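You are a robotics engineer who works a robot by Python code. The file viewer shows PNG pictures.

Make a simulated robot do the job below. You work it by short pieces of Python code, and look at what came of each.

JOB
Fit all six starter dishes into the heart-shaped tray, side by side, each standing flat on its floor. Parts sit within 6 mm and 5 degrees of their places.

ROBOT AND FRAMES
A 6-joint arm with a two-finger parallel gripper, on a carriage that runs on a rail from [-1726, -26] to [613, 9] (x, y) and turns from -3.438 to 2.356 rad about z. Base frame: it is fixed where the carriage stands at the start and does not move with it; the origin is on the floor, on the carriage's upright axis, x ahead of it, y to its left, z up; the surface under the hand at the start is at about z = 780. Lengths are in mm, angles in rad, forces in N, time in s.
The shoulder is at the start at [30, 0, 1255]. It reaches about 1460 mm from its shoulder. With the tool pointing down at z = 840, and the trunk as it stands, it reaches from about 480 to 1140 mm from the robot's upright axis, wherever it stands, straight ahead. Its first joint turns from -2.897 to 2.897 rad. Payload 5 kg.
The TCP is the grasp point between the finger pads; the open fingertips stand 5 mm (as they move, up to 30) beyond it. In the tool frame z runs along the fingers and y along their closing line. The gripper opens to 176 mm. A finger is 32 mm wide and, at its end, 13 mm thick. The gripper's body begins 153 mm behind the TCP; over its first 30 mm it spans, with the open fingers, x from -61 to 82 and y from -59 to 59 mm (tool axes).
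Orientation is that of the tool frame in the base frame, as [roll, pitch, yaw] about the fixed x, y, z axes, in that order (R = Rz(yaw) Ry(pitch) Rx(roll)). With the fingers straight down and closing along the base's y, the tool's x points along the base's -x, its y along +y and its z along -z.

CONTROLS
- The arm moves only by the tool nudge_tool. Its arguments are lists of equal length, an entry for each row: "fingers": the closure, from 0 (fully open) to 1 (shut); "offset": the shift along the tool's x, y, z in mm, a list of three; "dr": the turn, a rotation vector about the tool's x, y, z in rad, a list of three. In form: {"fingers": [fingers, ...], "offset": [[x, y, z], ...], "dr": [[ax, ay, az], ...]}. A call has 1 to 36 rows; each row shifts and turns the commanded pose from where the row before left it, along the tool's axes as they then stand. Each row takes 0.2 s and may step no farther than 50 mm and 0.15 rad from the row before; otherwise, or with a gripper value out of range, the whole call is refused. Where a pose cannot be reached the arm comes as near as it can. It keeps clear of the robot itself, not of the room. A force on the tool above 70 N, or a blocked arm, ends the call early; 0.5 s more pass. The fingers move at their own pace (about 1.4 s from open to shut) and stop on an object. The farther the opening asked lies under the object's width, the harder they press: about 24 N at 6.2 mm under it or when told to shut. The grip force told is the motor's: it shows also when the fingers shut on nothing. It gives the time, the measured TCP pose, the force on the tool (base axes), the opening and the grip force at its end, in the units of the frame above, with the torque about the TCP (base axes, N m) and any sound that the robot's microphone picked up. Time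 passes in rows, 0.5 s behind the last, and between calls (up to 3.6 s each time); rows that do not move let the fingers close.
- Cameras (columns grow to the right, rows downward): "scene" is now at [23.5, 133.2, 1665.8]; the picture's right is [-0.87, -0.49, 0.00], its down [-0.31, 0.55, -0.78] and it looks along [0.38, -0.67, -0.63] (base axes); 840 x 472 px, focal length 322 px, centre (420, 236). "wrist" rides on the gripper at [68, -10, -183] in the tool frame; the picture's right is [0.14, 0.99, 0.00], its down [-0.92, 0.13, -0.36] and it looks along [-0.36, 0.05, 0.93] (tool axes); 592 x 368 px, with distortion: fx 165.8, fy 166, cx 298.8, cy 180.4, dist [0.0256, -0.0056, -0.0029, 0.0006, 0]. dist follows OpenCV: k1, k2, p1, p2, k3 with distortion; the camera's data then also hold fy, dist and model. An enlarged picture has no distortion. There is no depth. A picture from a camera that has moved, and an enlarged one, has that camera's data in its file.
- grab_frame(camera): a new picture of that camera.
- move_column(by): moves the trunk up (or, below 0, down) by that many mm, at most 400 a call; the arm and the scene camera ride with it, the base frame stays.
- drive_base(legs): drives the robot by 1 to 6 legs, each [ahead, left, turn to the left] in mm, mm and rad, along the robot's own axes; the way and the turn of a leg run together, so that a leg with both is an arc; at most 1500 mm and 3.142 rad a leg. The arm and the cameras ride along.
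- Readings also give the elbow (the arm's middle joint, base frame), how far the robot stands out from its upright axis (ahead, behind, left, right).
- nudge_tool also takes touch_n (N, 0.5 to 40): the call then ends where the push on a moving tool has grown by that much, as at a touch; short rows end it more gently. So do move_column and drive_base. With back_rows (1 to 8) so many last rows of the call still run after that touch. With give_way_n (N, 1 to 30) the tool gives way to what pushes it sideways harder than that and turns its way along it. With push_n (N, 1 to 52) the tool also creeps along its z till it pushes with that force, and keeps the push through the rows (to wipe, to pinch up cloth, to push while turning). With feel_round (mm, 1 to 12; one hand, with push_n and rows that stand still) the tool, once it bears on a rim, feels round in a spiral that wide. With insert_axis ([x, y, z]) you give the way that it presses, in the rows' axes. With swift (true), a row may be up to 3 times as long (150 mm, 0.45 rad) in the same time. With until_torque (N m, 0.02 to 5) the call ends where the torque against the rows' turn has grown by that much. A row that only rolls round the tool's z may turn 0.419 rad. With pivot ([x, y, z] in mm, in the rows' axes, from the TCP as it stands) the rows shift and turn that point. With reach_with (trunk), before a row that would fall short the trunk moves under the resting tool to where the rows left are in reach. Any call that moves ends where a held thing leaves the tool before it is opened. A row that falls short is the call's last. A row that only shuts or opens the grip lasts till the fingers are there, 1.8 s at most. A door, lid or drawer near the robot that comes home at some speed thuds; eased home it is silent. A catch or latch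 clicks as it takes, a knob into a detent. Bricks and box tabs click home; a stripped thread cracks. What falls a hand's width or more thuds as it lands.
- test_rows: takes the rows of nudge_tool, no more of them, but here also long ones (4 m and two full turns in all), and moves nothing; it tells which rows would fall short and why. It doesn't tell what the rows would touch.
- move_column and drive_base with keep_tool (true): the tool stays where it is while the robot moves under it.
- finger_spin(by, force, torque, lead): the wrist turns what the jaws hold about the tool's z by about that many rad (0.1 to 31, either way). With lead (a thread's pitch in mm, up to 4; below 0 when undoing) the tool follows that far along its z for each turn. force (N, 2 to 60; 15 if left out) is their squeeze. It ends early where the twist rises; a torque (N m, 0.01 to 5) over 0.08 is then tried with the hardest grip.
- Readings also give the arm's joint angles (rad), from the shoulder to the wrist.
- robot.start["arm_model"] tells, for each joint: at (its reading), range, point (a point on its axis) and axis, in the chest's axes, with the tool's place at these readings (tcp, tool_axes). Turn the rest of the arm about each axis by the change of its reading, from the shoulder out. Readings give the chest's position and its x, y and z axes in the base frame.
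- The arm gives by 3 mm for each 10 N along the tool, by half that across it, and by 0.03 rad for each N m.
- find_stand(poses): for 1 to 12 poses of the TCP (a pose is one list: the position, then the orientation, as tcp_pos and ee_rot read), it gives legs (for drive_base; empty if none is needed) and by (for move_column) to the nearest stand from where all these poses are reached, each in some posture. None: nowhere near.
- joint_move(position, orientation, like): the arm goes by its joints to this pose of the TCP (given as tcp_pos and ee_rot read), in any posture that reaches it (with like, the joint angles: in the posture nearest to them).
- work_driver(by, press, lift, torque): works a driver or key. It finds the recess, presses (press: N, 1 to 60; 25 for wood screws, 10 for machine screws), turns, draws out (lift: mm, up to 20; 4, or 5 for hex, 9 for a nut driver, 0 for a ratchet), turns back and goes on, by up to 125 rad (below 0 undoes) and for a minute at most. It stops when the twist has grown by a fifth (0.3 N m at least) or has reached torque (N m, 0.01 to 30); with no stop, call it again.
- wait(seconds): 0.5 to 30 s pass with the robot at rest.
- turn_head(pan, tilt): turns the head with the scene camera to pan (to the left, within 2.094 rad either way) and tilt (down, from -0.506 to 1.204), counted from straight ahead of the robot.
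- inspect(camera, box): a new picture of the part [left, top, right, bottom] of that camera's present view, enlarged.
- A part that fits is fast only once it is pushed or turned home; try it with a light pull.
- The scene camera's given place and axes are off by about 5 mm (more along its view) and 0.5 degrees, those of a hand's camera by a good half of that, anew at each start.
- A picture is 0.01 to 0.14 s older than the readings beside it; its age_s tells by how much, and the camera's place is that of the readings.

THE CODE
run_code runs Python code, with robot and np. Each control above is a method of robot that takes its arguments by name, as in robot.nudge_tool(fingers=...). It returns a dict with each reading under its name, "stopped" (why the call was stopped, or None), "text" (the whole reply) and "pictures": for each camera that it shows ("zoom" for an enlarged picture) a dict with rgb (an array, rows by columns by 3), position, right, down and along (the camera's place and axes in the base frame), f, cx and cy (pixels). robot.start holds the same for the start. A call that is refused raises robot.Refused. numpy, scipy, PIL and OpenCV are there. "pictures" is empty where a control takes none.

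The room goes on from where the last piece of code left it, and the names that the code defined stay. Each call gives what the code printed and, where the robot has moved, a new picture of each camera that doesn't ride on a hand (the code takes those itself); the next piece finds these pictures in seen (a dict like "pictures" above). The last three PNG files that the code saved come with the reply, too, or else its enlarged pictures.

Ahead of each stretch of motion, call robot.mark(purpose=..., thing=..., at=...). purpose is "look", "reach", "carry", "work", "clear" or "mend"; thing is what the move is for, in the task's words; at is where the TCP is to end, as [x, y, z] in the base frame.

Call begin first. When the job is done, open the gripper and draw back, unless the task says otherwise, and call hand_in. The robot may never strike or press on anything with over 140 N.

Request:
begin()

```text
The code runs in /workdir/runs/start0.
time_s: 0.0
tcp_pos: [-0.0, -652.1, 1125.3]
ee_rot: [-3.141, 0.0, -3.14]
ft_force: [0.9, 0.0, 0.7]
torque: [0.01, 0.0, -0.03]
opening: 176.2
gripper_force: 0.1
joint angles: [1.618, 0.48, 0.0, 2.028, 0.0, 0.634, -1.618]
elbow: [15.3, -340.4, 1811.4]
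trunk travel left (down, up): [-222.0, 128.0]
robot x, y, heading: [-0.7, 3.0, 0.0]
stands out: [845.0, 1958.0, 337.0, 774.0]
chest position: [-0.4, -0.9, 1255.1]
chest axes: [[1.0, 0.0, 0.0], [0.0, 1.0, 0.0], [0.0, 0.0, 1.0]]
head pan, tilt: [-1.056, 0.684]
at 0 s; pictures: scene
```

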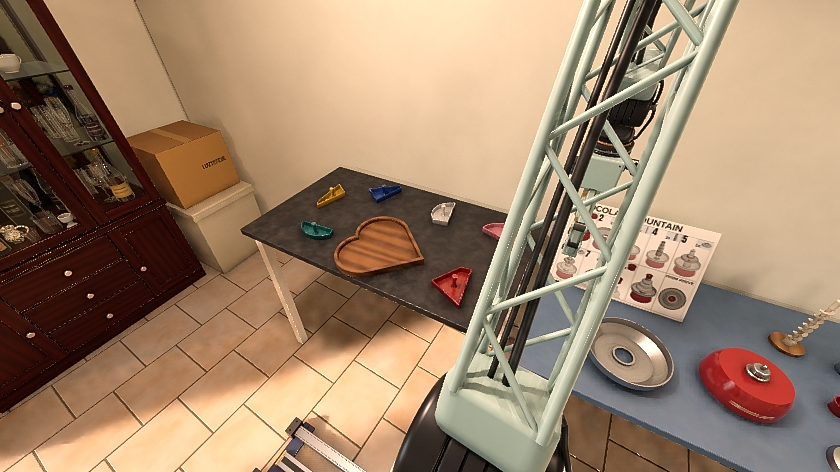

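```python
import numpy as np, json
from PIL import Image
s=robot.start
for k,v in s.items():
    if k not in('pictures','text'): print(k, v)
for k,v in s['pictures'].items():
    print(k,{a:b for a,b in v.items() if a!='rgb'})
r=robot.inspect(camera='scene',box=[280,160,530,320])
print(r['text'])
z=r['pictures']['zoom']
print({a:b for a,b in z.items() if a!='rgb'}, z['rgb'].shape)
Image.fromarray(z['rgb']).save('z0.png')
r=robot.grab_frame(camera='wrist')
w=r['pictures']['wrist']
print({a:b for a,b in w.items() if a!='rgb'})
Image.fromarray(w['rgb']).save('w0.png')
```

```text
stopped None
time_s 0.0
tcp_pos [-0.0, -652.1, 1125.3]
ee_rot [-3.141, 0.0, -3.14]
ft_force [0.9, 0.0, 0.7]
torque [0.01, 0.0, -0.03]
opening 176.2
gripper_force 0.1
joint angles [1.618, 0.48, 0.0, 2.028, 0.0, 0.634, -1.618]
elbow [15.3, -340.4, 1811.4]
trunk travel left (down, up) [-222.0, 128.0]
robot x, y, heading [-0.7, 3.0, 0.0]
stands out [845.0, 1958.0, 337.0, 774.0]
chest position [-0.4, -0.9, 1255.1]
chest axes [[1.0, 0.0, 0.0], [0.0, 1.0, 0.0], [0.0, 0.0, 1.0]]
head pan, tilt [-1.056, 0.684]
arm_model {'at': [1.61722, 0.48014, 0.0, 2.0279, -0.00017, 0.63373, -1.61722], 'range': [[-2.86234, 2.86234], [-1.46608, 2.05949], [0.0, 0.0], [0.03491, 2.56563], [-2.86234, 2.86234], [-2.00713, 2.00713], [-3.00197, 3.00197]], 'point': [[30.0, 0.0, -178.0], [30.0, 0.0, 0.0], [25.8, -89.9, 172.8], [14.2, -339.6, 555.4], [8.4, -464.8, 460.7], [-0.4, -654.0, 202.9], [-0.4, -654.0, 132.9]], 'axis': [[0.0, 0.0, -1.0], [0.9989, -0.0464, 0.0], [0.0, 0.0, 0.0], [0.9989, -0.0464, 0.0], [-0.0275, -0.5915, -0.8059], [0.9989, -0.0463, -0.0001], [-0.0001, 0.0, -1.0]], 'slides': [False, False, False, False, False, False, False], 'tcp': [-0.4, -654.0, -130.1], 'tool_axes': [[-1.0, -0.0001, 0.0001], [-0.0001, 1.0, 0.0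], [-0.0001, 0.0, -1.0]]}
scene {'position': array([  23.5,  133.2, 1665.8]), 'right': array([-0.8702, -0.4927,  0.    ]), 'down': array([-0.3112,  0.5496, -0.7753]), 'along': array([ 0.382 , -0.6746, -0.6316]), 'f': 322.2, 'cx': 420.0, 'cy': 236.0, 'age_s': 0.034}
wrist {'position': array([ -68.7, -662.9, 1308.6]), 'right': array([-1.375e-01,  9.905e-01,  7.000e-04]), 'down': array([0.9234, 0.1279, 0.362 ]), 'along': array([ 0.3584,  0.0504, -0.9321]), 'f': 165.8, 'cx': 298.8, 'cy': 180.4, 'fy': 166.0, 'dist': array([ 0.0256, -0.0056, -0.0029,  0.0006,  0.    ]), 'model': 'radial', 'age_s': 0.035}
2.95 times; it has an f, cx and cy of its own
{'position': array([  23.5,  133.2, 1665.8]), 'right': array([-0.8702, -0.4927,  0.    ]), 'down': array([-0.3112,  0.5496, -0.7753]), 'along': array([ 0.382 , -0.6746, -0.6316]), 'f': 950.5, 'cx': 464.2, 'cy': 224.2, 'age_s': 0.034} (472, 840, 3)
{'position': array([ -68.7, -662.9, 1308.6]), 'right': array([-1.375e-01,  9.905e-01,  7.000e-04]), 'down': array([0.9234, 0.1279, 0.362 ]), 'along': array([ 0.3584,  0.0504, -0.9321]), 'f': 165.8, 'cx': 298.8, 'cy': 180.4, 'fy': 166.0, 'dist': array([ 0.0256, -0.0056, -0.0029,  0.0006,  0.    ]), 'model': 'radial', 'age_s': 0.035}
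at 0 s; pictures: z0.png, w0.png
```

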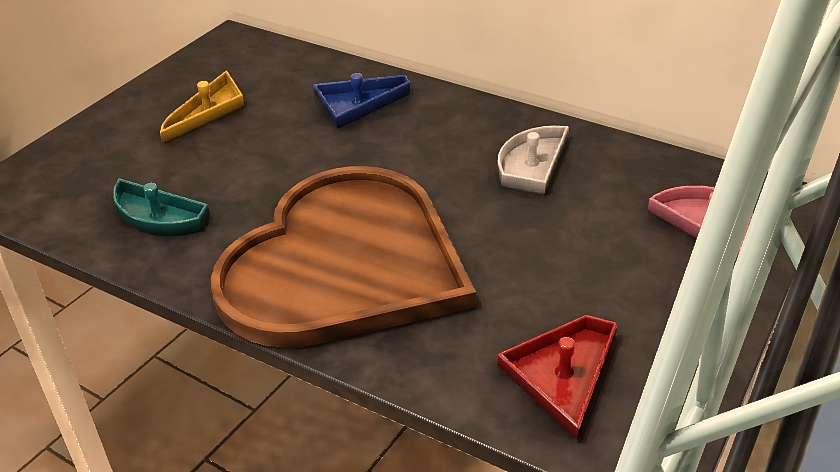

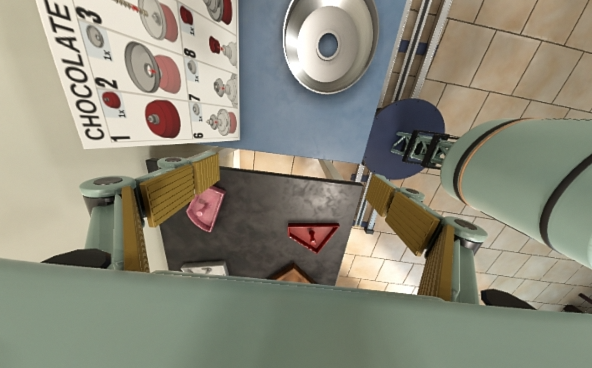

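```python
import pickle, cv2
store={}
def zoom(name,box,cam='scene',save=True):
    r=robot.inspect(camera=cam,box=box)
    z=r['pictures']['zoom']; store[name]=z
    if save: Image.fromarray(z['rgb']).save(name+'.png')
    return z
def ray(c,uv):
    uv=np.atleast_2d(np.array(uv,float))
    x=(uv[:,0]-c['cx'])/c['f']; y=(uv[:,1]-c['cy'])/c.get('fy',c['f'])
    if 'dist' in c and c['dist'] is not None:
        K=np.array([[c['f'],0,c['cx']],[0,c.get('fy',c['f']),c['cy']],[0,0,1]])
        p=cv2.undistortPoints(uv.reshape(-1,1,2),K,np.array(c['dist'])).reshape(-1,2); x,y=p[:,0],p[:,1]
    return x[:,None]*np.array(c['right'])+y[:,None]*np.array(c['down'])+np.array(c['along'])
def back(c,uv,z):
    d=ray(c,uv); p=np.array(c['position'])
    t=(z-p[2])/d[:,2]
    return p+d*t[:,None]
def proj(c,P):
    P=np.atleast_2d(np.array(P,float))-np.array(c['position'])
    Rm=np.array([c['right'],c['down'],c['along']])
    q=P@np.linalg.inv(Rm)
    x=q[:,0]/q[:,2]; y=q[:,1]/q[:,2]
    if 'dist' in c and c['dist'] is not None:
        k1,k2,p1,p2,k3=c['dist']; r2=x*x+y*y; rad=1+k1*r2+k2*r2*r2+k3*r2**3
        x,y=x*rad+2*p1*x*y+p2*(r2+2*x*x), y*rad+p1*(r2+2*y*y)+2*p2*x*y
    return np.stack([c['cx']+c['f']*x,c['cy']+c.get('fy',c['f'])*y],1)
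zoom('a_tray',[310,205,450,284]); zoom('a_left',[285,170,425,249]); zoom('a_right',[400,190,540,269])
zoom('a_red',[390,245,530,324],save=False)
c=robot.start['pictures']['scene']
for n,uv in dict(tray=(380,247),teal=(317,231),yel=(332,196),blue=(385,193),white=(443,214),pink=(497,231),red=(454,285),c1=(340,167),c2=(242,230)).items():
    print(n,back(c,uv,790).round())
```

```text
tray [[ 662. -658.  790.]]
teal [[ 964. -610.  790.]]
yel [[1100. -862.  790.]]
blue [[  883. -1018.   790.]]
white [[ 540. -998.  790.]]
pink [[ 276. -999.  790.]]
red [[ 307. -618.  790.]]
c1 [[ 1274. -1127.   790.]]
c2 [[1256. -452.  790.]]
at 0 s; pictures: a_tray.png, a_left.png, a_right.png
```

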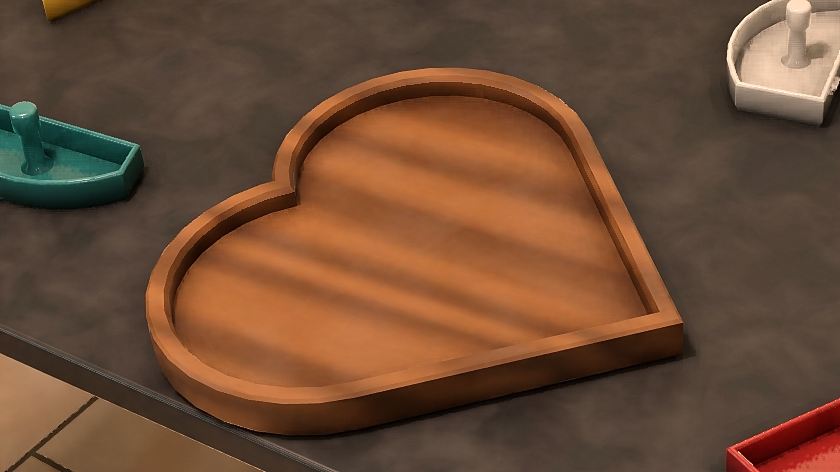

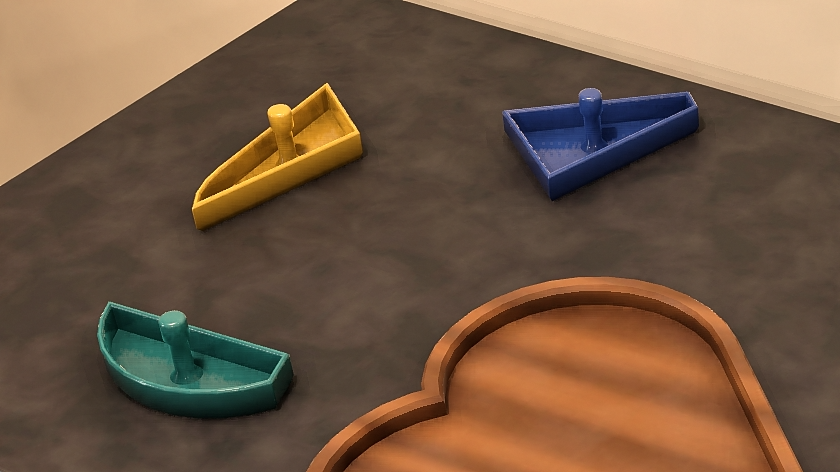

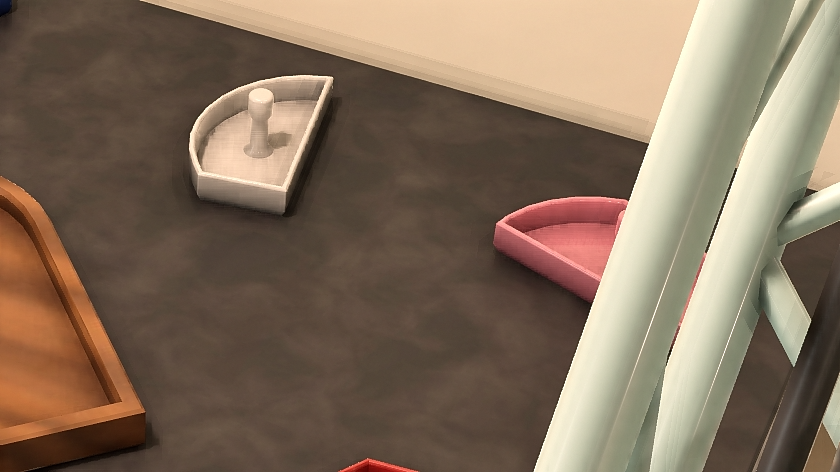

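```python
zoom('a_red',[390,245,530,324])
zoom('aw_red',[264,205,363,266],cam='wrist'); zoom('aw_pink',[160,180,259,241],cam='wrist')
for k in ['aw_red','a_red']: print({a:b for a,b in store[k].items() if a!='rgb'},store[k]['rgb'].shape)
poses=[[x,y,z,-3.141,0,-3.14] for x,y,z in [(662,-658,840),(964,-610,840),(1100,-862,840),(883,-1018,840),(540,-998,840),(276,-999,840),(307,-618,840),(1100,-862,950),(883,-1018,950),(276,-999,950)]]
r=robot.find_stand(poses=poses); print(r['text'])
```

```text
{'position': array([ -68.7, -662.9, 1308.6]), 'right': array([-1.375e-01,  9.905e-01,  7.000e-04]), 'down': array([0.9234, 0.1279, 0.362 ]), 'along': array([ 0.3584,  0.0504, -0.9321]), 'f': 994.2, 'cx': 208.5, 'cy': -143.1, 'age_s': 0.035} (373, 592, 3)
{'position': array([  23.5,  133.2, 1665.8]), 'right': array([-0.8702, -0.4927,  0.    ]), 'down': array([-0.3112,  0.5496, -0.7753]), 'along': array([ 0.382 , -0.6746, -0.6316]), 'f': 1925.1, 'cx': 181.0, 'cy': -53.8, 'age_s': 0.034} (472, 840, 3)
legs: [[585.2, 8.8, 0.0]]
by: 0.0
at 0 s; pictures: scene, a_red.png, aw_red.png, aw_pink.png
```

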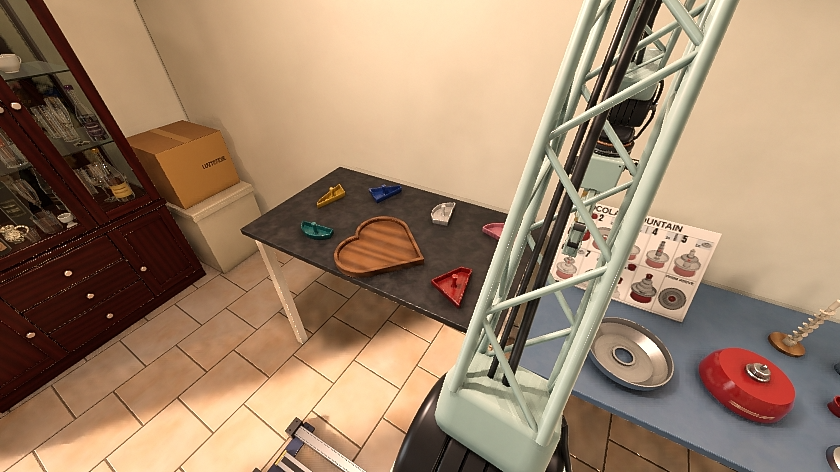

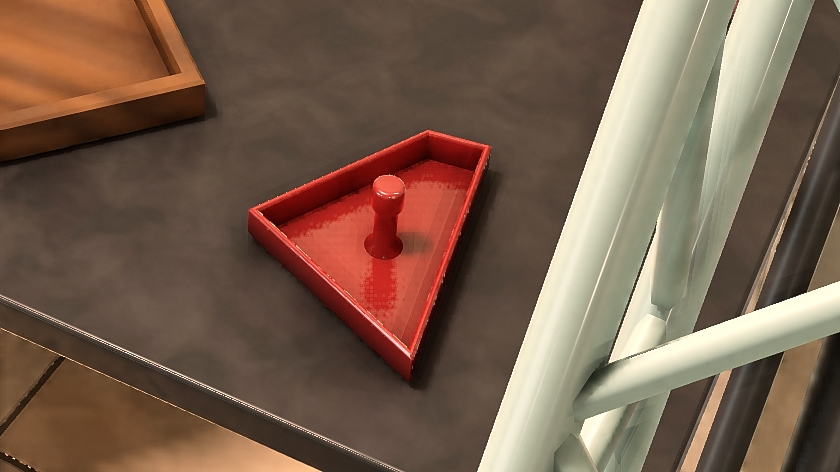

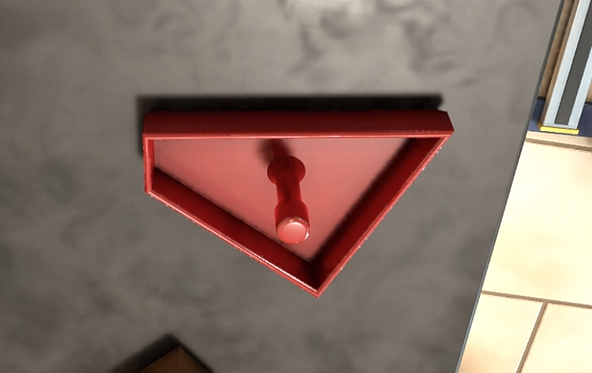

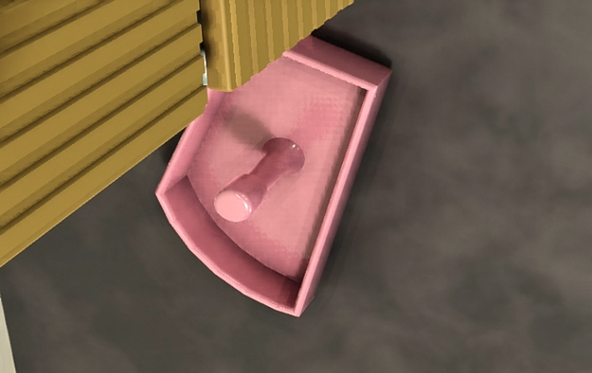

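```python
def tri(obs):
    A=np.zeros((3,3)); b=np.zeros(3)
    for n,uv in obs:
        c=store[n]; d=ray(c,uv)[0]; d/=np.linalg.norm(d); M=np.eye(3)-np.outer(d,d); A+=M; b+=M@c['position']
    P=np.linalg.solve(A,b)
    res=[]
    for n,uv in obs:
        c=store[n]; d=ray(c,uv)[0]; d/=np.linalg.norm(d); v=P-c['position']; res.append(round(np.linalg.norm(v-d*(v@d)),1))
    return P.round(1),res
print(tri([('a_red',(249,209)),('aw_red',(318,296))]))
print(tri([('a_red',(412,360)),('aw_red',(454,131))]))
print(tri([('a_red',(491,146)),('aw_red',(143,134))]))
print(tri([('a_red',(428,130)),('aw_red',(145,192))]))
print('post top',tri([('a_red',(388,185)),('aw_red',(293,231))]))
print('bottom',tri([('a_red',(410,381)),('aw_red',(447,111))]))
print('traytip',tri([('a_red',(205,84)),('aw_red',(180,347))]))
def ortho(c,z,x0,x1,y0,y1,s=2.0):
    xs=np.arange(x0,x1,1/s); ys=np.arange(y1,y0,-1/s)
    X,Y=np.meshgrid(xs,ys); P=np.stack([X.ravel(),Y.ravel(),np.full(X.size,z)],1)
    uv=proj(c,P).astype(np.float32)
    return cv2.remap(c['rgb'],uv[:,0].reshape(X.shape),uv[:,1].reshape(X.shape),cv2.INTER_CUBIC)
store['a_all']=z
im=ortho(store['a_all'],805,150,1250,-1150,-450,1.2)
Image.fromarray(im).save('o.png')
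```

```text
(array([ 360.6, -538.4,  864.9]), [np.float64(1.8), np.float64(1.8)])
(array([ 237.4, -486.4,  864.6]), [np.float64(2.5), np.float64(2.5)])
(array([ 260.9, -651.1,  866.6]), [np.float64(2.3), np.float64(2.3)])
(array([ 298.5, -645.5,  866.5]), [np.float64(2.5), np.float64(2.5)])
post top (array([ 290.1, -567.4,  894.4]), [np.float64(2.0), np.float64(2.0)])
bottom (array([ 237.1, -486.3,  847.3]), [np.float64(2.4), np.float64(2.4)])
traytip (array([ 427.1, -613.9,  859.2]), [np.float64(6.0), np.float64(6.0)])
at 0 s; pictures: o.png
```

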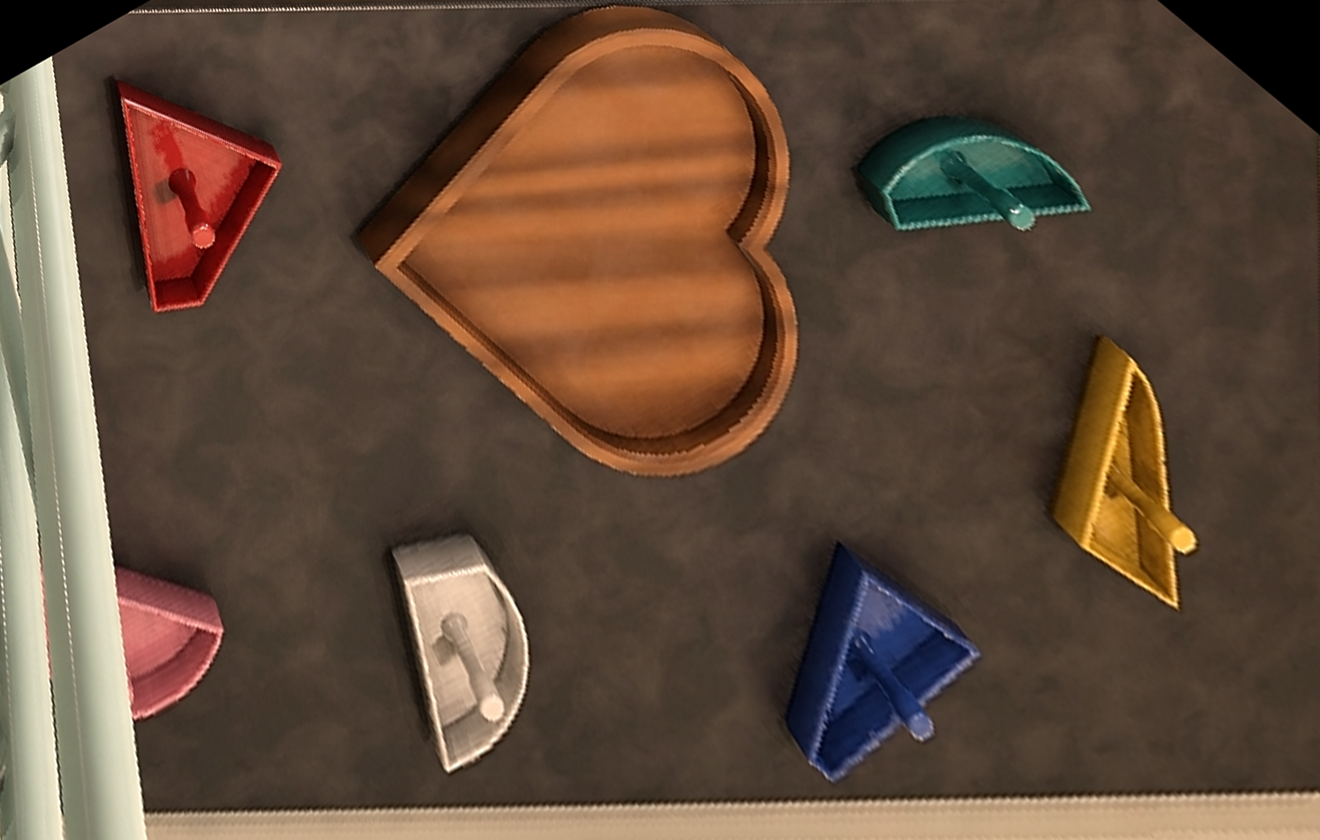

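```python
from PIL import ImageDraw
def orthog(c,z,cx,cy,h,s=3.0,step=20):
    im=Image.fromarray(ortho(c,z,cx-h,cx+h,cy-h,cy+h,s)); d=ImageDraw.Draw(im)
    for x in range(int(np.ceil((cx-h)/step)*step),int(cx+h),step):
        d.line([( (x-cx+h)*s,0),((x-cx+h)*s,8)],fill='white'); 
        if x%40==0:d.text(((x-cx+h)*s-10,10),str(x),fill='white')
    for y in range(int(np.ceil((cy-h)/step)*step),int(cy+h),step):
        d.line([(0,(cy+h-y)*s),(8,(cy+h-y)*s)],fill='white'); 
        if y%40==0:d.text((10,(cy+h-y)*s-5),str(y),fill='white')
    return im
def mosaic(ims,n):
    w,h=ims[0].size; M=Image.new('RGB',(w*n,h*((len(ims)+n-1)//n)))
    for i,m in enumerate(ims): M.paste(m,((i%n)*w,(i//n)*h))
    return M
L=[('a_red',290,-570),('a_left',900,-560),('a_left',1030,-800),('a_left',830,-945),('a_right',510,-930),('aw_pink',260,-920)]
mosaic([orthog(store[n],865,x,y,110,2.4) for n,x,y in L],3).save('o.png')
orthog(store['a_tray'],868,610,-610,200,2.4).save('o2.png')
```

```text
at 0 s; pictures: o.png, o2.png
```

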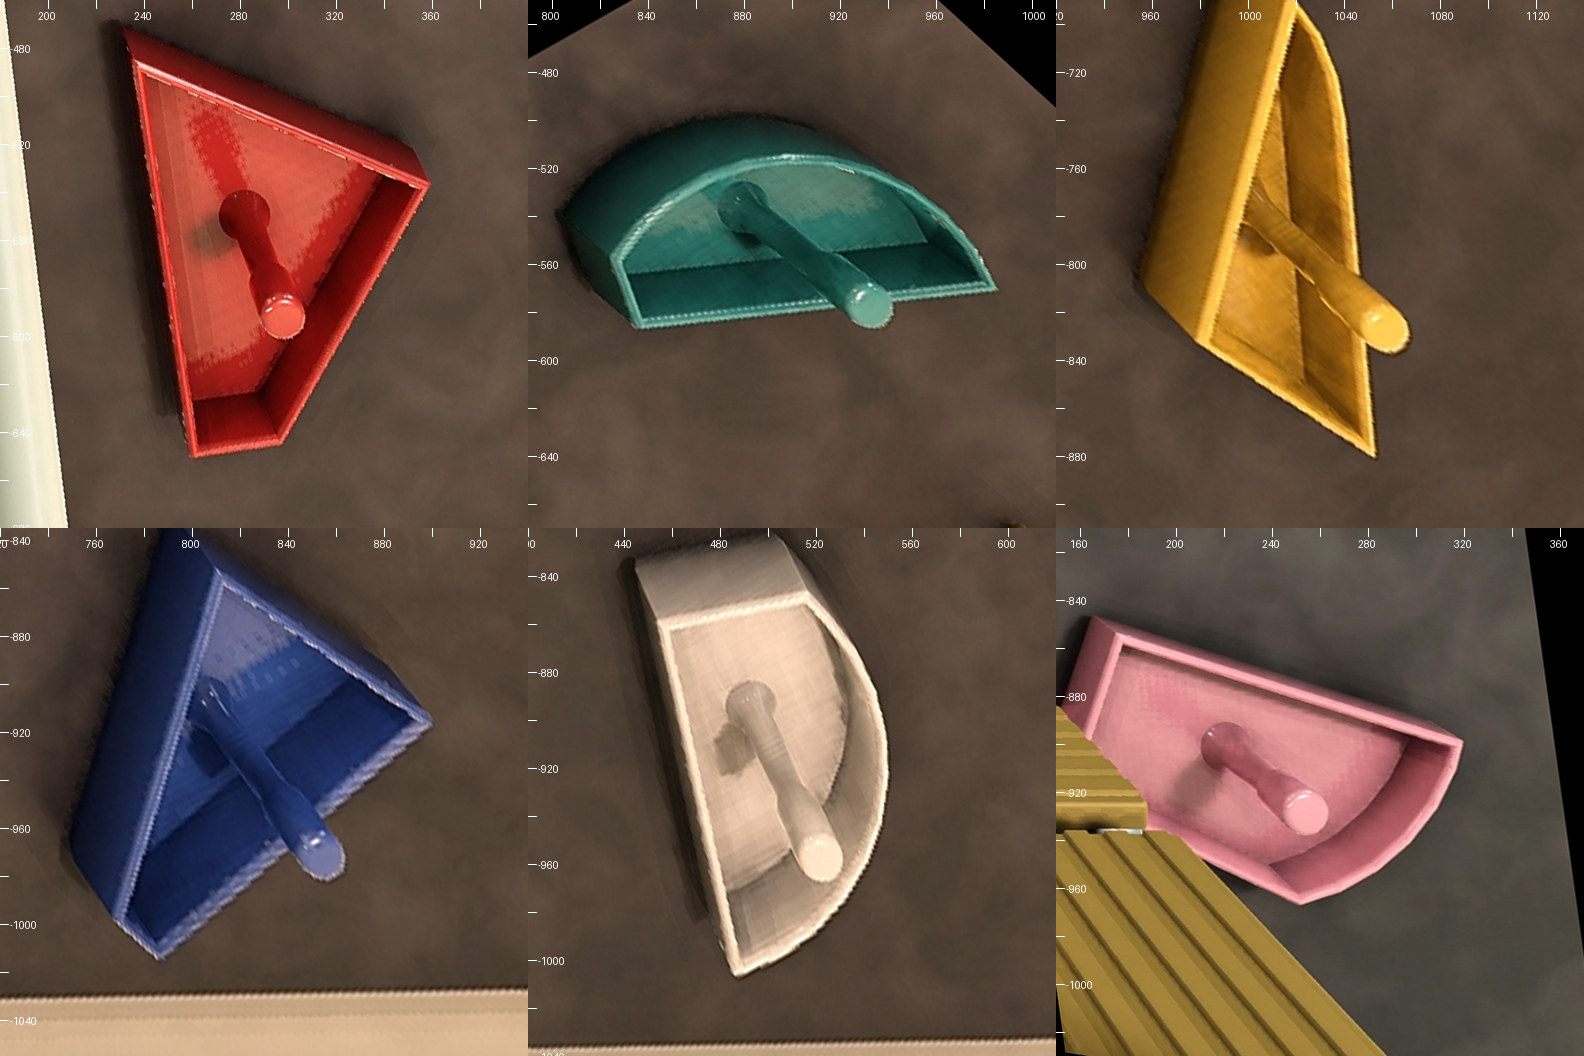

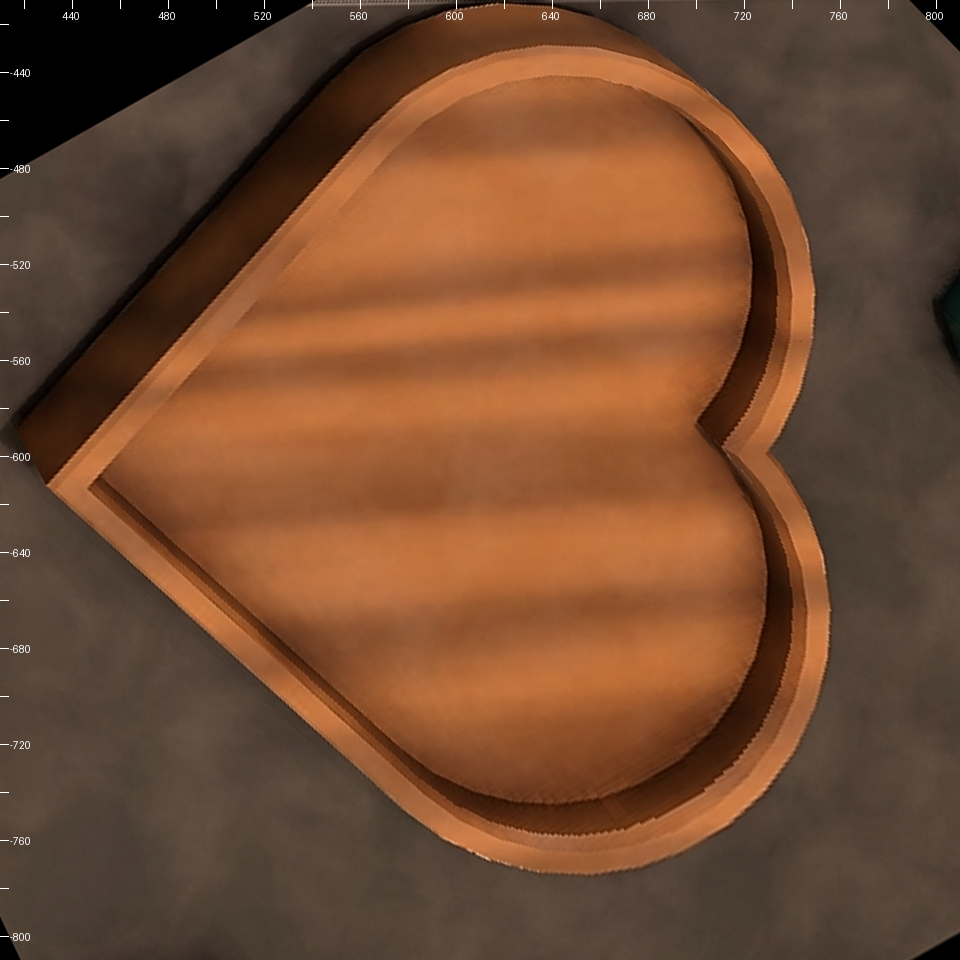

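```python
pts=[(292,-570),(905,-555),(1020,-800),(830,-945),(505,-920),(235,-910),(650,-490),(650,-720),(500,-610),(690,-600)]
for x0 in (300,380):
    poses=[[x-x0,y,z,-3.141,0,-3.14] for x,y in pts for z in (900,)]
    print(x0,robot.find_stand(poses=poses)['text'].replace('\n',' '))
    poses=[[x-x0,y,z,-3.141,0,-3.14] for x,y in pts for z in (1020,)]
    print(x0,robot.find_stand(poses=poses)['text'].replace('\n',' '))
```

```text
300 legs: [[155.6, 2.3, 0.0]] by: 0.0
300 legs: [[155.6, 2.3, 0.0]] by: 0.0
380 legs: [[70.5, 1.1, 0.0]] by: 0.0
380 legs: [[70.5, 1.1, 0.0]] by: 0.0
at 0 s; pictures: scene
```

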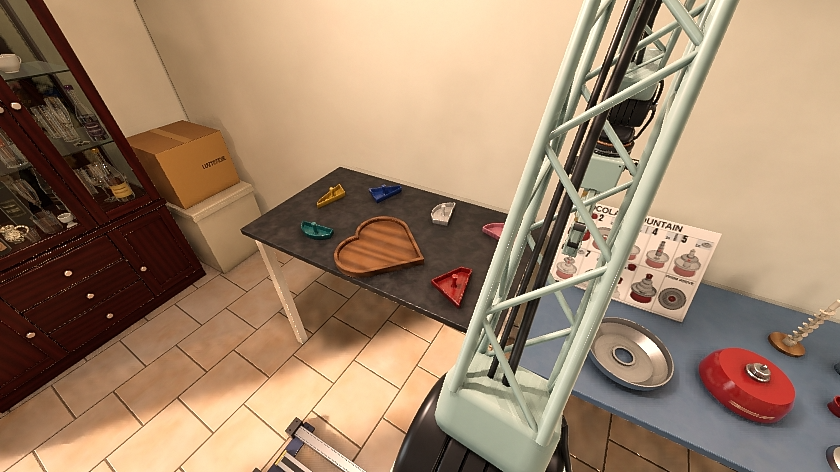

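```python
robot.mark(purpose='reach',thing='red starter dish',at=[455,-645,1125])
r=robot.drive_base(legs=[[455,6.8,0]])
print(r['text']); last=r
w=robot.grab_frame(camera='wrist')['pictures']['wrist']; store['bw']=w
Image.fromarray(w['rgb']).resize((1184,736),Image.LANCZOS).save('w.png')
print({a:b for a,b in w.items() if a!='rgb'})
```

```text
time_s: 3.1
tcp_pos: [463.4, -647.2, 1125.9]
ee_rot: [-3.141, 0.0, 3.127]
ft_force: [0.6, 0.9, 0.5]
torque: [-0.01, 0.01, 0.05]
opening: 176.2
gripper_force: 0.0
joint angles: [1.616, 0.48, 0.0, 2.028, -0.002, 0.634, -1.616]
elbow: [485.6, -334.1, 1809.3]
trunk travel left (down, up): [-222.0, 128.0]
robot x, y, heading: [471.5, 7.8, -0.015]
stands out: [374.0, 2433.0, 337.0, 774.0]
chest position: [473.8, 6.1, 1256.8]
chest axes: [[0.9999, -0.0139, -0.0001], [0.0139, 0.9999, -0.0001], [0.0001, 0.0001, 1.0]]
head pan, tilt: [-1.056, 0.684]
{'position': array([ 396.4, -657. , 1308.6]), 'right': array([-1.240e-01,  9.923e-01, -8.000e-04]), 'down': array([0.9249, 0.1158, 0.3621]), 'along': array([ 0.3594,  0.0441, -0.9322]), 'f': 165.8, 'cx': 298.8, 'cy': 180.4, 'fy': 166.0, 'dist': array([ 0.0256, -0.0056, -0.0029,  0.0006,  0.    ]), 'model': 'radial', 'age_s': 0.028}
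at 3 s; pictures: scene, w.png
```

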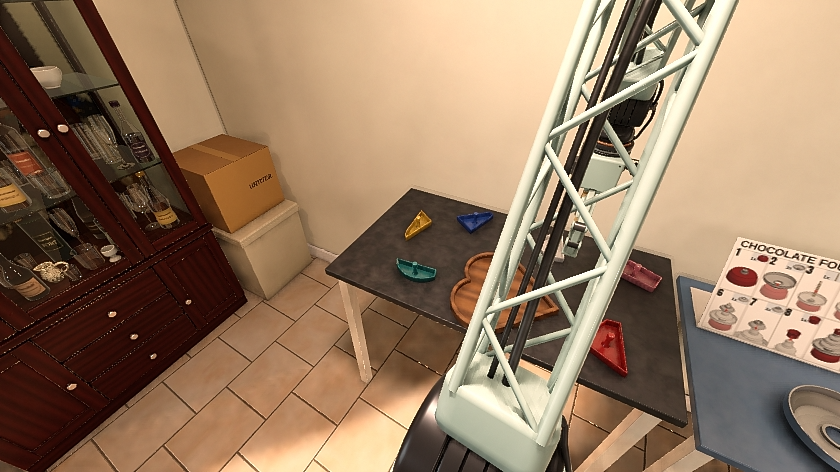

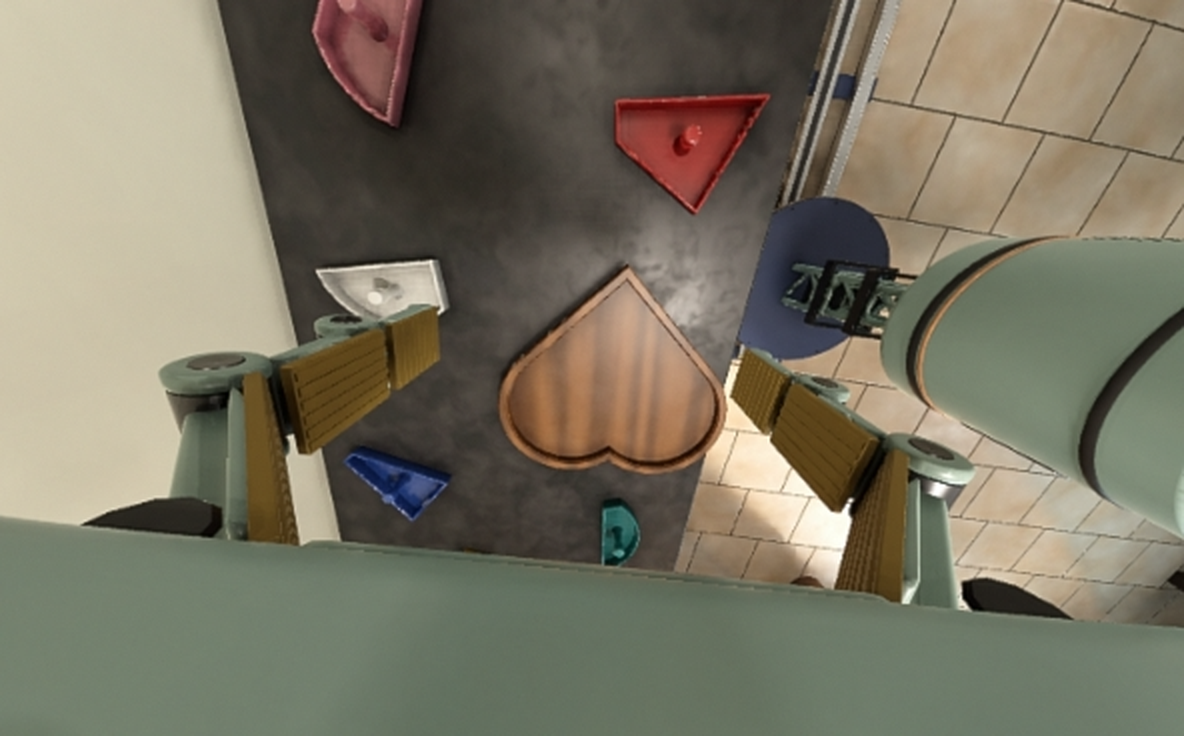

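```python
zoom('b_red',[540,305,680,384],save=False); zoom('b_pink',[580,236,720,315],save=False)
zoom('b_left',[380,195,520,274],save=False); zoom('b_teal',[380,235,520,314],save=False)
zoom('b_tray',[435,243,575,322],save=False); zoom('b_tray2',[435,270,575,349],save=False)
for n,b in dict(bw_red=[292,38,402,113],bw_tray=[215,124,400,244],bw_pink=[130,0,240,70],bw_white=[140,110,240,172],bw_blue=[150,205,250,267],bw_teal=[260,230,360,292],
   bw_t1=[265,125,365,187],bw_t2=[242,180,342,242],bw_t3=[275,180,375,242],bw_t4=[242,150,342,212],bw_t5=[275,150,375,212]).items():
    zoom(n,b,cam='wrist',save=False)
mosaic([Image.fromarray(store[n]['rgb']) for n in ['b_red','b_pink','b_left','b_teal']],2).save('m1.png')
mosaic([Image.fromarray(store[n]['rgb']) for n in ['bw_red','bw_tray','bw_pink','bw_white','bw_blue','bw_teal']],2).save('m2.png')
for n in ['bw_red','bw_tray','bw_pink','bw_white','bw_blue','bw_teal']: print(n,store[n]['rgb'].shape,store[n]['f'])
```

```text
bw_red (373, 592, 3) 847.8
bw_tray (373, 592, 3) 517.8
bw_pink (373, 592, 3) 911.0
bw_white (373, 592, 3) 1001.6
bw_blue (373, 592, 3) 1000.0
bw_teal (373, 592, 3) 984.2
at 3 s; pictures: m1.png, m2.png
```

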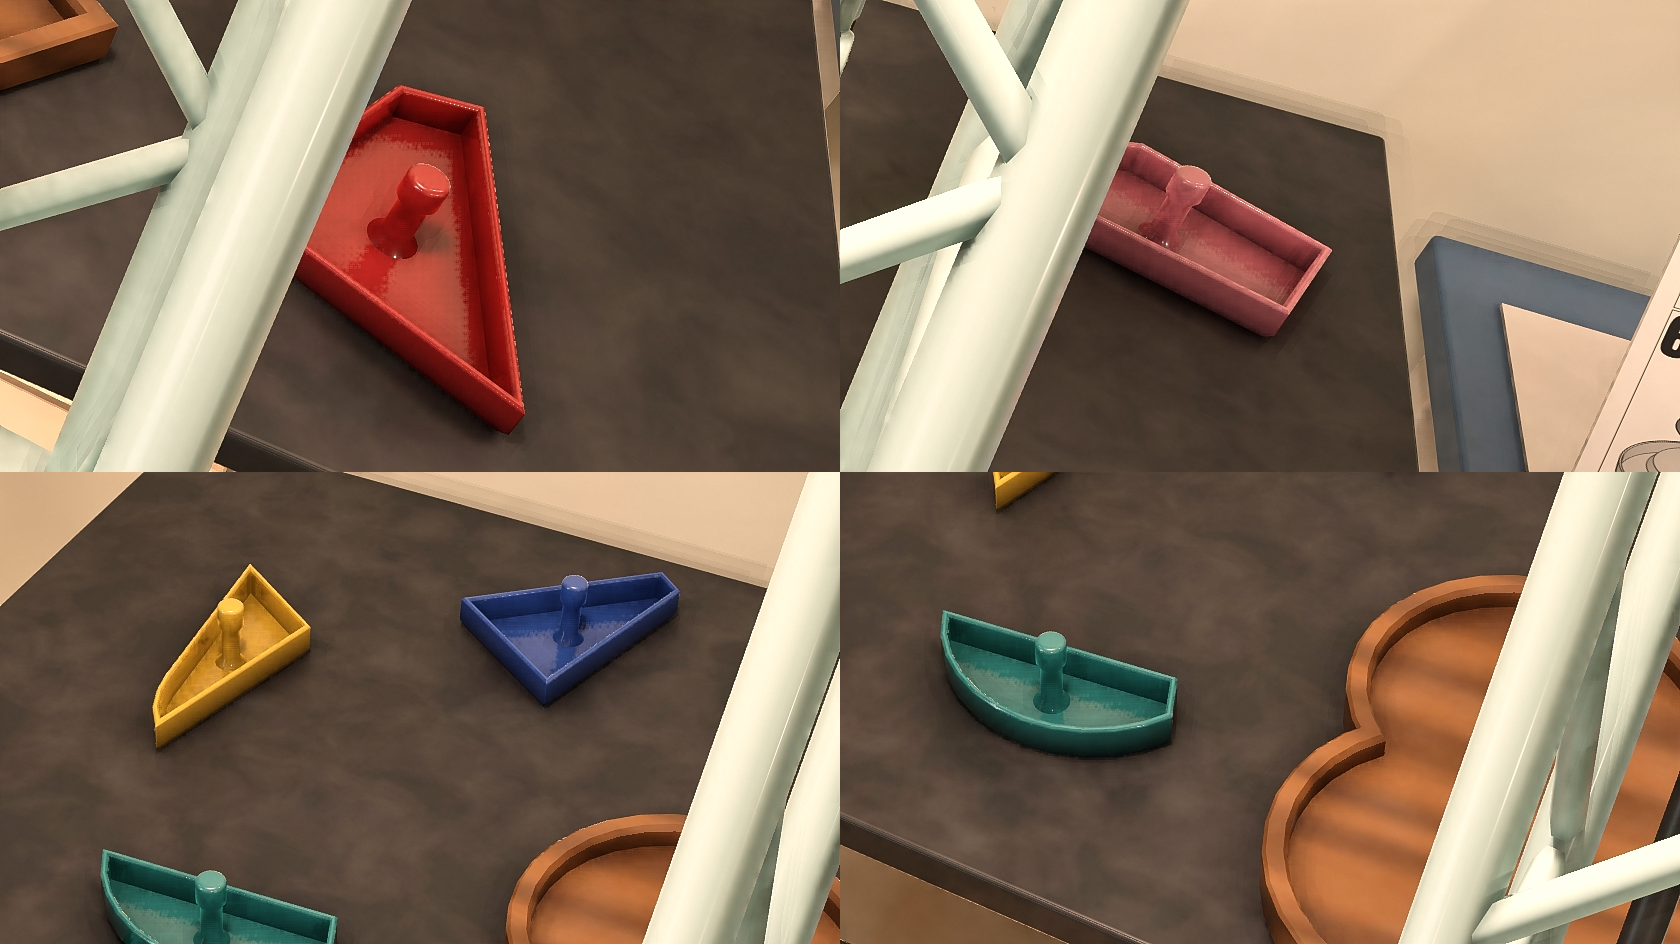

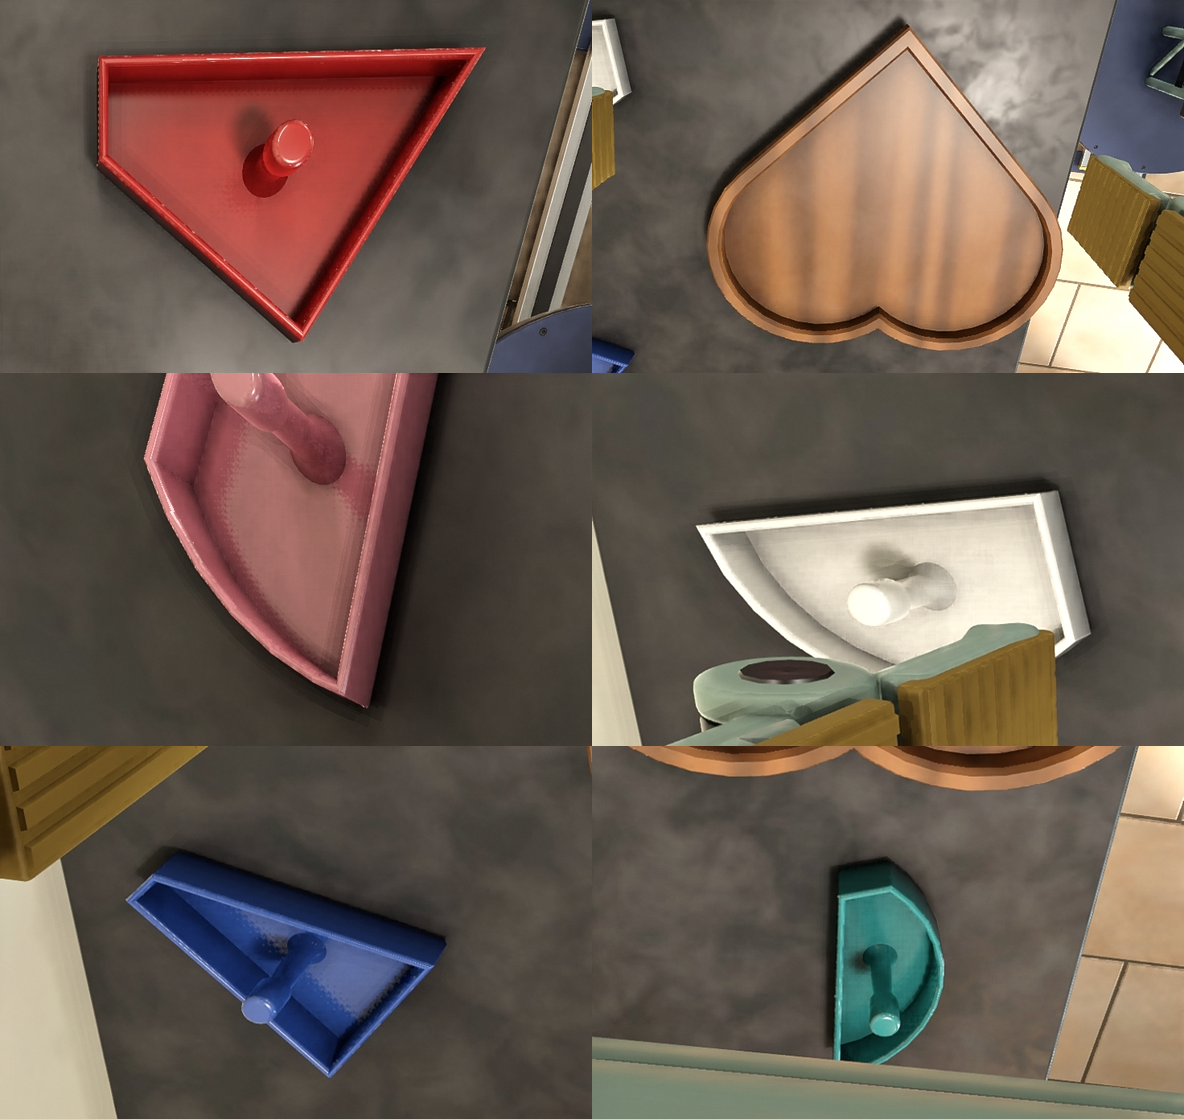

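```python
from scipy.optimize import least_squares
from scipy.spatial.transform import Rotation as Rot
OBS={
'a_red':dict(R1=(249,209),R2=(412,360),R3=(491,146),R4=(428,130),Rp=(388,185),R2b=(410,381),H1=(205,84),H1b=(206,117)),
'aw_red':dict(R1=(318,296),R2=(454,131),R3=(143,134),R4=(145,192),Rp=(293,231),R2b=(447,111),R3b=(145,113)),
'b_red':dict(R2=(524,413),R3=(484,106),R4=(402,86),Rp=(429,180),R2b=(509,434)),
'bw_red':dict(R1=(303,341),R2=(486,47),R3=(101,57),R4=(100,164),Rp=(294,142)),
'a_left':dict(Y1=(192,208),Y2=(360,133),Y3=(327,83),Yp=(279,110),Y1b=(197,230),Y2b=(363,155),B1=(549,178),B2=(502,111),B3=(690,92),B4=(698,107),Bp=(590,94),B1b=(551,200),T1=(108,302),T2=(290,354),T3=(273,383),Tp=(173,318)),
'b_left':dict(Y1=(154,255),Y2=(310,155),Y3=(250,92),Yp=(231,134),Y1b=(157,277),Y2b=(310,176),B1=(546,210),B2=(461,127),B3=(664,100),B4=(679,117),Bp=(575,110),B1b=(546,234)),
'b_teal':dict(T1=(104,138),T2=(337,206),T3=(332,245),Tp=(211,169),H2=(513,256)),
'bw_blue':dict(B1=(434,219),B2=(330,332),B3=(125,153),B4=(155,128),Bp=(258,263),B1b=(446,197)),
'bw_teal':dict(T2=(246,151),T3=(299,140),Tp=(293,278)),
'a_right':dict(W1=(333,77),W2=(287,192),W3=(197,174),Wp=(260,95),W2b=(285,214),W3b=(198,198),P1=(496,223)),
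'bw_white':dict(W1=(103,152),W2=(448,119),Wp=(277,231),W2b=(466,117)),
'aw_pink':dict(P1=(297,316),P2=(378,86),P4=(156,193),Pp=(233,205),P2b=(391,69)),
'b_pink':dict(P2=(447,314),P3=(492,249),P4=(301,143),Pp=(353,177),P2b=(432,337)),
'bw_pink':dict(P1=(341,321),P4=(144,85),P1b=(366,336)),
'a_tray':dict(H1=(683,320),H1b=(683,355),H2=(273,181)),
'bw_tray':dict(H1=(317,24),H2=(286,333)),
}
def shot(n): return n.split('_')[0]
def adj(c,d,e=None):
    # d: mount error in camera axes (t mm, rotvec); e: shot error in camera axes
    Rm=np.array([c['right'],c['down'],c['along']]).T
    u,_,vt=np.linalg.svd(Rm); Rm=u@vt
    d=np.array(d)+(0 if e is None else np.array(e))
    R2=Rm@Rot.from_rotvec(d[3:]).as_matrix()
    o=dict(c); o['position']=np.array(c['position'])+Rm@d[:3]; o['right'],o['down'],o['along']=R2.T
    return o
def runBA(OBS):
    names=sorted({k.rstrip('b') for v in OBS.values() for k in v}); shots=sorted({shot(n) for n in OBS})
    def zi(k): return 0 if k.endswith('b') else 2 if k.endswith('p') else 3 if k[0]=='H' else 1
    z0=np.array([843,865,895,870.])
    xy=[]
    for k in names:
        for n,v in OBS.items():
            if k in v: xy.append(back(store[n],v[k],z0[zi(k)])[0,:2]); break
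    x0=np.r_[np.zeros(12),np.zeros(6*len(shots)),z0,np.ravel(xy)]
    def un(x):
        ns=len(shots); return x[:6],x[6:12],dict(zip(shots,x[12:12+6*ns].reshape(-1,6))),x[12+6*ns:16+6*ns],dict(zip(names,x[16+6*ns:].reshape(-1,2)))
    def f(x,det=False):
        ds,dw,E,Z,P=un(x); r=[]; D={}
        for n,v in OBS.items():
            c=adj(store[n],dw if shot(n).endswith('w') else ds,E[shot(n)])
            e=proj(c,[[*P[k.rstrip('b')],Z[zi(k)]] for k in v])-np.array(list(v.values())); r+=list(e.ravel()/1.2); D[n]=dict(zip(v,e.round(1).tolist()))
        if det: return D
        r+=list(ds/np.array([4,4,7,.007,.007,.007]))+list(dw/np.array([2,2,3.5,.004,.004,.004]))
        for s_ in shots: r+=list(E[s_]/np.array([1,1,1,.0015,.0015,.0015]))
        return np.array(r)
    s=least_squares(f,x0,loss='soft_l1',x_scale='jac')
    J=s.jac; cov=np.linalg.inv(J.T@J)
    return un(s.x),f(s.x,True),un(np.sqrt(np.diag(cov)))
(ds,dw,E,Z,P),D,SD=runBA(OBS)
np.set_printoptions(suppress=True,precision=4,linewidth=150)
print('ds',ds,'\ndw',dw,SD[1],'\nZ',Z,SD[3]); 
for k in E: print(k,E[k])
for k in P: print(k,P[k].round(1),SD[4][k].round(1))
for n in D: print(n,D[n])
```

```text
ds [ 0.1711 -1.1745  6.4707  0.0013 -0.0018  0.0017] 
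dw [ 0.4842 -0.1184 -0.2389  0.0014  0.0025  0.0006] [1.9941 1.8538 3.0687 0.002  0.0023 0.0024] 
Z [847.5198 866.3403 895.1628 873.6477] [3.2472 3.2095 3.1922 3.3378]
a [ 0.2002  0.199  -0.5971 -0.      0.0001  0.0001]
aw [-0.5019  0.1342  0.1795 -0.0001 -0.0007  0.0001]
b [-0.1889 -0.2755  0.7691  0.0001 -0.0002  0.    ]
bw [ 0.6869 -0.1647 -0.2     0.0003  0.0012 -0.    ]
B1 [ 811.7 -853.7] [3.1 3. ]
B2 [ 901.9 -916. ] [3.4 3.3]
B3 [  786.7 -1015.6] [3.2 3.3]
B4 [ 768.8 -997.9] [3.1 3.3]
Bp [ 825.6 -933.2] [3.2 3.2]
H1 [ 429.  -609.5] [2.4 2.6]
H2 [ 729.7 -595.3] [2.8 2.9]
P1 [ 316.5 -897.4] [2.4 2.6]
P2 [ 173.4 -851.9] [2.4 2.6]
P3 [ 150.9 -919.2] [2.6 2.9]
P4 [ 248.6 -964.1] [2.5 2.8]
Pp [ 230.6 -908.7] [2.5 2.7]
R1 [ 361.7 -538.4] [2.3 2.4]
R2 [ 238.4 -486.7] [2.2 2.4]
R3 [ 262.8 -651.1] [2.3 2.4]
R4 [ 300.2 -645.6] [2.3 2.4]
Rp [ 290.8 -567.2] [2.3 2.3]
T1 [ 986.8 -573.1] [3.4 3.2]
T2 [ 837.  -589.7] [3.  2.9]
T3 [ 825.5 -560.2] [2.9 2.9]
Tp [ 900.9 -554.8] [3.1 3. ]
W1 [  487.8 -1006. ] [2.6 3. ]
W2 [ 455.8 -859.1] [2.5 2.6]
W3 [ 518.4 -846. ] [2.7 3.1]
Wp [ 505.7 -917.8] [2.6 2.8]
Y1 [1019.  -688.8] [3.5 3.3]
Y2 [ 980.  -834.3] [3.5 3.4]
Y3 [1053.9 -882.1] [3.8 3.6]
Yp [1021.4 -795. ] [3.6 3.5]
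a_red {'R1': [0.1, 0.2], 'R2': [0.3, -0.8], 'R3': [-0.5, 0.4], 'R4': [-0.6, -0.0], 'Rp': [1.1, 1.1], 'R2b': [-0.3, 1.1], 'H1': [0.6, -0.2], 'H1b': [-0.6, -1.7]}
aw_red {'R1': [-0.1, 1.7], 'R2': [-0.1, 0.2], 'R3': [-0.0, 0.0], 'R4': [0.3, -0.6], 'Rp': [0.4, -0.2], 'R2b': [-1.0, -0.9], 'R3b': [-0.0, -0.1]}
b_red {'R2': [0.4, -0.4], 'R3': [-0.5, 1.0], 'R4': [-2.8, -1.1], 'Rp': [0.4, -0.6], 'R2b': [-2.1, 0.5]}
bw_red {'R1': [0.0, -0.5], 'R2': [0.6, -0.2], 'R3': [-0.9, -0.4], 'R4': [0.3, -5.0], 'Rp': [-0.2, 1.5]}
a_left {'Y1': [-0.1, 1.0], 'Y2': [-0.3, -0.0], 'Y3': [0.2, 0.1], 'Yp': [0.3, 0.4], 'Y1b': [-0.0, -0.1], 'Y2b': [0.2, -1.6], 'B1': [-0.4, 0.1], 'B2': [0.0, 0.4], 'B3': [-0.0, 0.0], 'B4': [-0.9, 0.3], 'Bp': [0.2, 0.1], 'B1b': [-0.2, -1.2], 'T1': [0.9, -0.2], 'T2': [-0.7, -0.3], 'T3': [-0.3, -0.2], 'Tp': [-0.1, 0.6]}
b_left {'Y1': [1.2, -0.3], 'Y2': [0.3, 0.1], 'Y3': [-0.2, -0.0], 'Yp': [-0.3, -0.2], 'Y1b': [-0.9, -0.2], 'Y2b': [-0.2, 0.7], 'B1': [1.2, 1.4], 'B2': [-0.0, -0.7], 'B3': [-0.8, 0.1], 'B4': [0.2, 2.5], 'Bp': [0.4, 0.3], 'B1b': [-1.5, -0.7]}
b_teal {'T1': [-0.7, 0.4], 'T2': [0.2, -0.5], 'T3': [0.2, -0.2], 'Tp': [0.4, 0.8], 'H2': [0.7, -0.7]}
bw_blue {'B1': [-1.0, 0.2], 'B2': [0.1, -0.1], 'B3': [-0.2, -0.5], 'B4': [-0.9, 0.1], 'Bp': [-0.0, 0.8], 'B1b': [0.9, -1.0]}
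bw_teal {'T2': [0.2, -0.7], 'T3': [0.2, -0.2], 'Tp': [-0.7, 0.9]}
a_right {'W1': [0.2, 0.3], 'W2': [-0.4, -0.4], 'W3': [0.8, 1.2], 'Wp': [1.3, 0.9], 'W2b': [0.2, -0.7], 'W3b': [-0.8, -1.2], 'P1': [0.5, -0.6]}
bw_white {'W1': [-0.0, 0.2], 'W2': [-0.5, 0.5], 'Wp': [-0.1, 0.7], 'W2b': [1.1, -1.0]}
aw_pink {'P1': [-0.0, -0.2], 'P2': [-1.1, 0.2], 'P4': [-0.4, -1.1], 'Pp': [0.3, 0.5], 'P2b': [1.6, 0.8]}
b_pink {'P2': [0.8, -0.2], 'P3': [-0.0, 0.0], 'P4': [-0.0, 0.9], 'Pp': [0.7, -0.7], 'P2b': [0.2, -0.2]}
bw_pink {'P1': [0.0, 1.3], 'P4': [0.0, 0.6], 'P1b': [0.3, -0.9]}
a_tray {'H1': [0.6, 2.8], 'H1b': [0.4, -0.7], 'H2': [-3.1, -0.4]}
bw_tray {'H1': [2.8, 1.7], 'H2': [0.5, -2.4]}
at 3 s; pictures: none, as the robot has not moved
```

```python
def cam(n):
    return adj(store[n],dw if shot(n).endswith('w') else ds,E.get(shot(n)))
mosaic([Image.fromarray(store[n]['rgb']).resize((888,560),Image.LANCZOS) for n in ['bw_t1','bw_t4','bw_t2','bw_t3']],2).save('m1.png')
Image.fromarray(store['a_tray']['rgb']).resize((1680,944),Image.LANCZOS).save('m2.png')
```

```text
at 3 s; pictures: m1.png, m2.png
```

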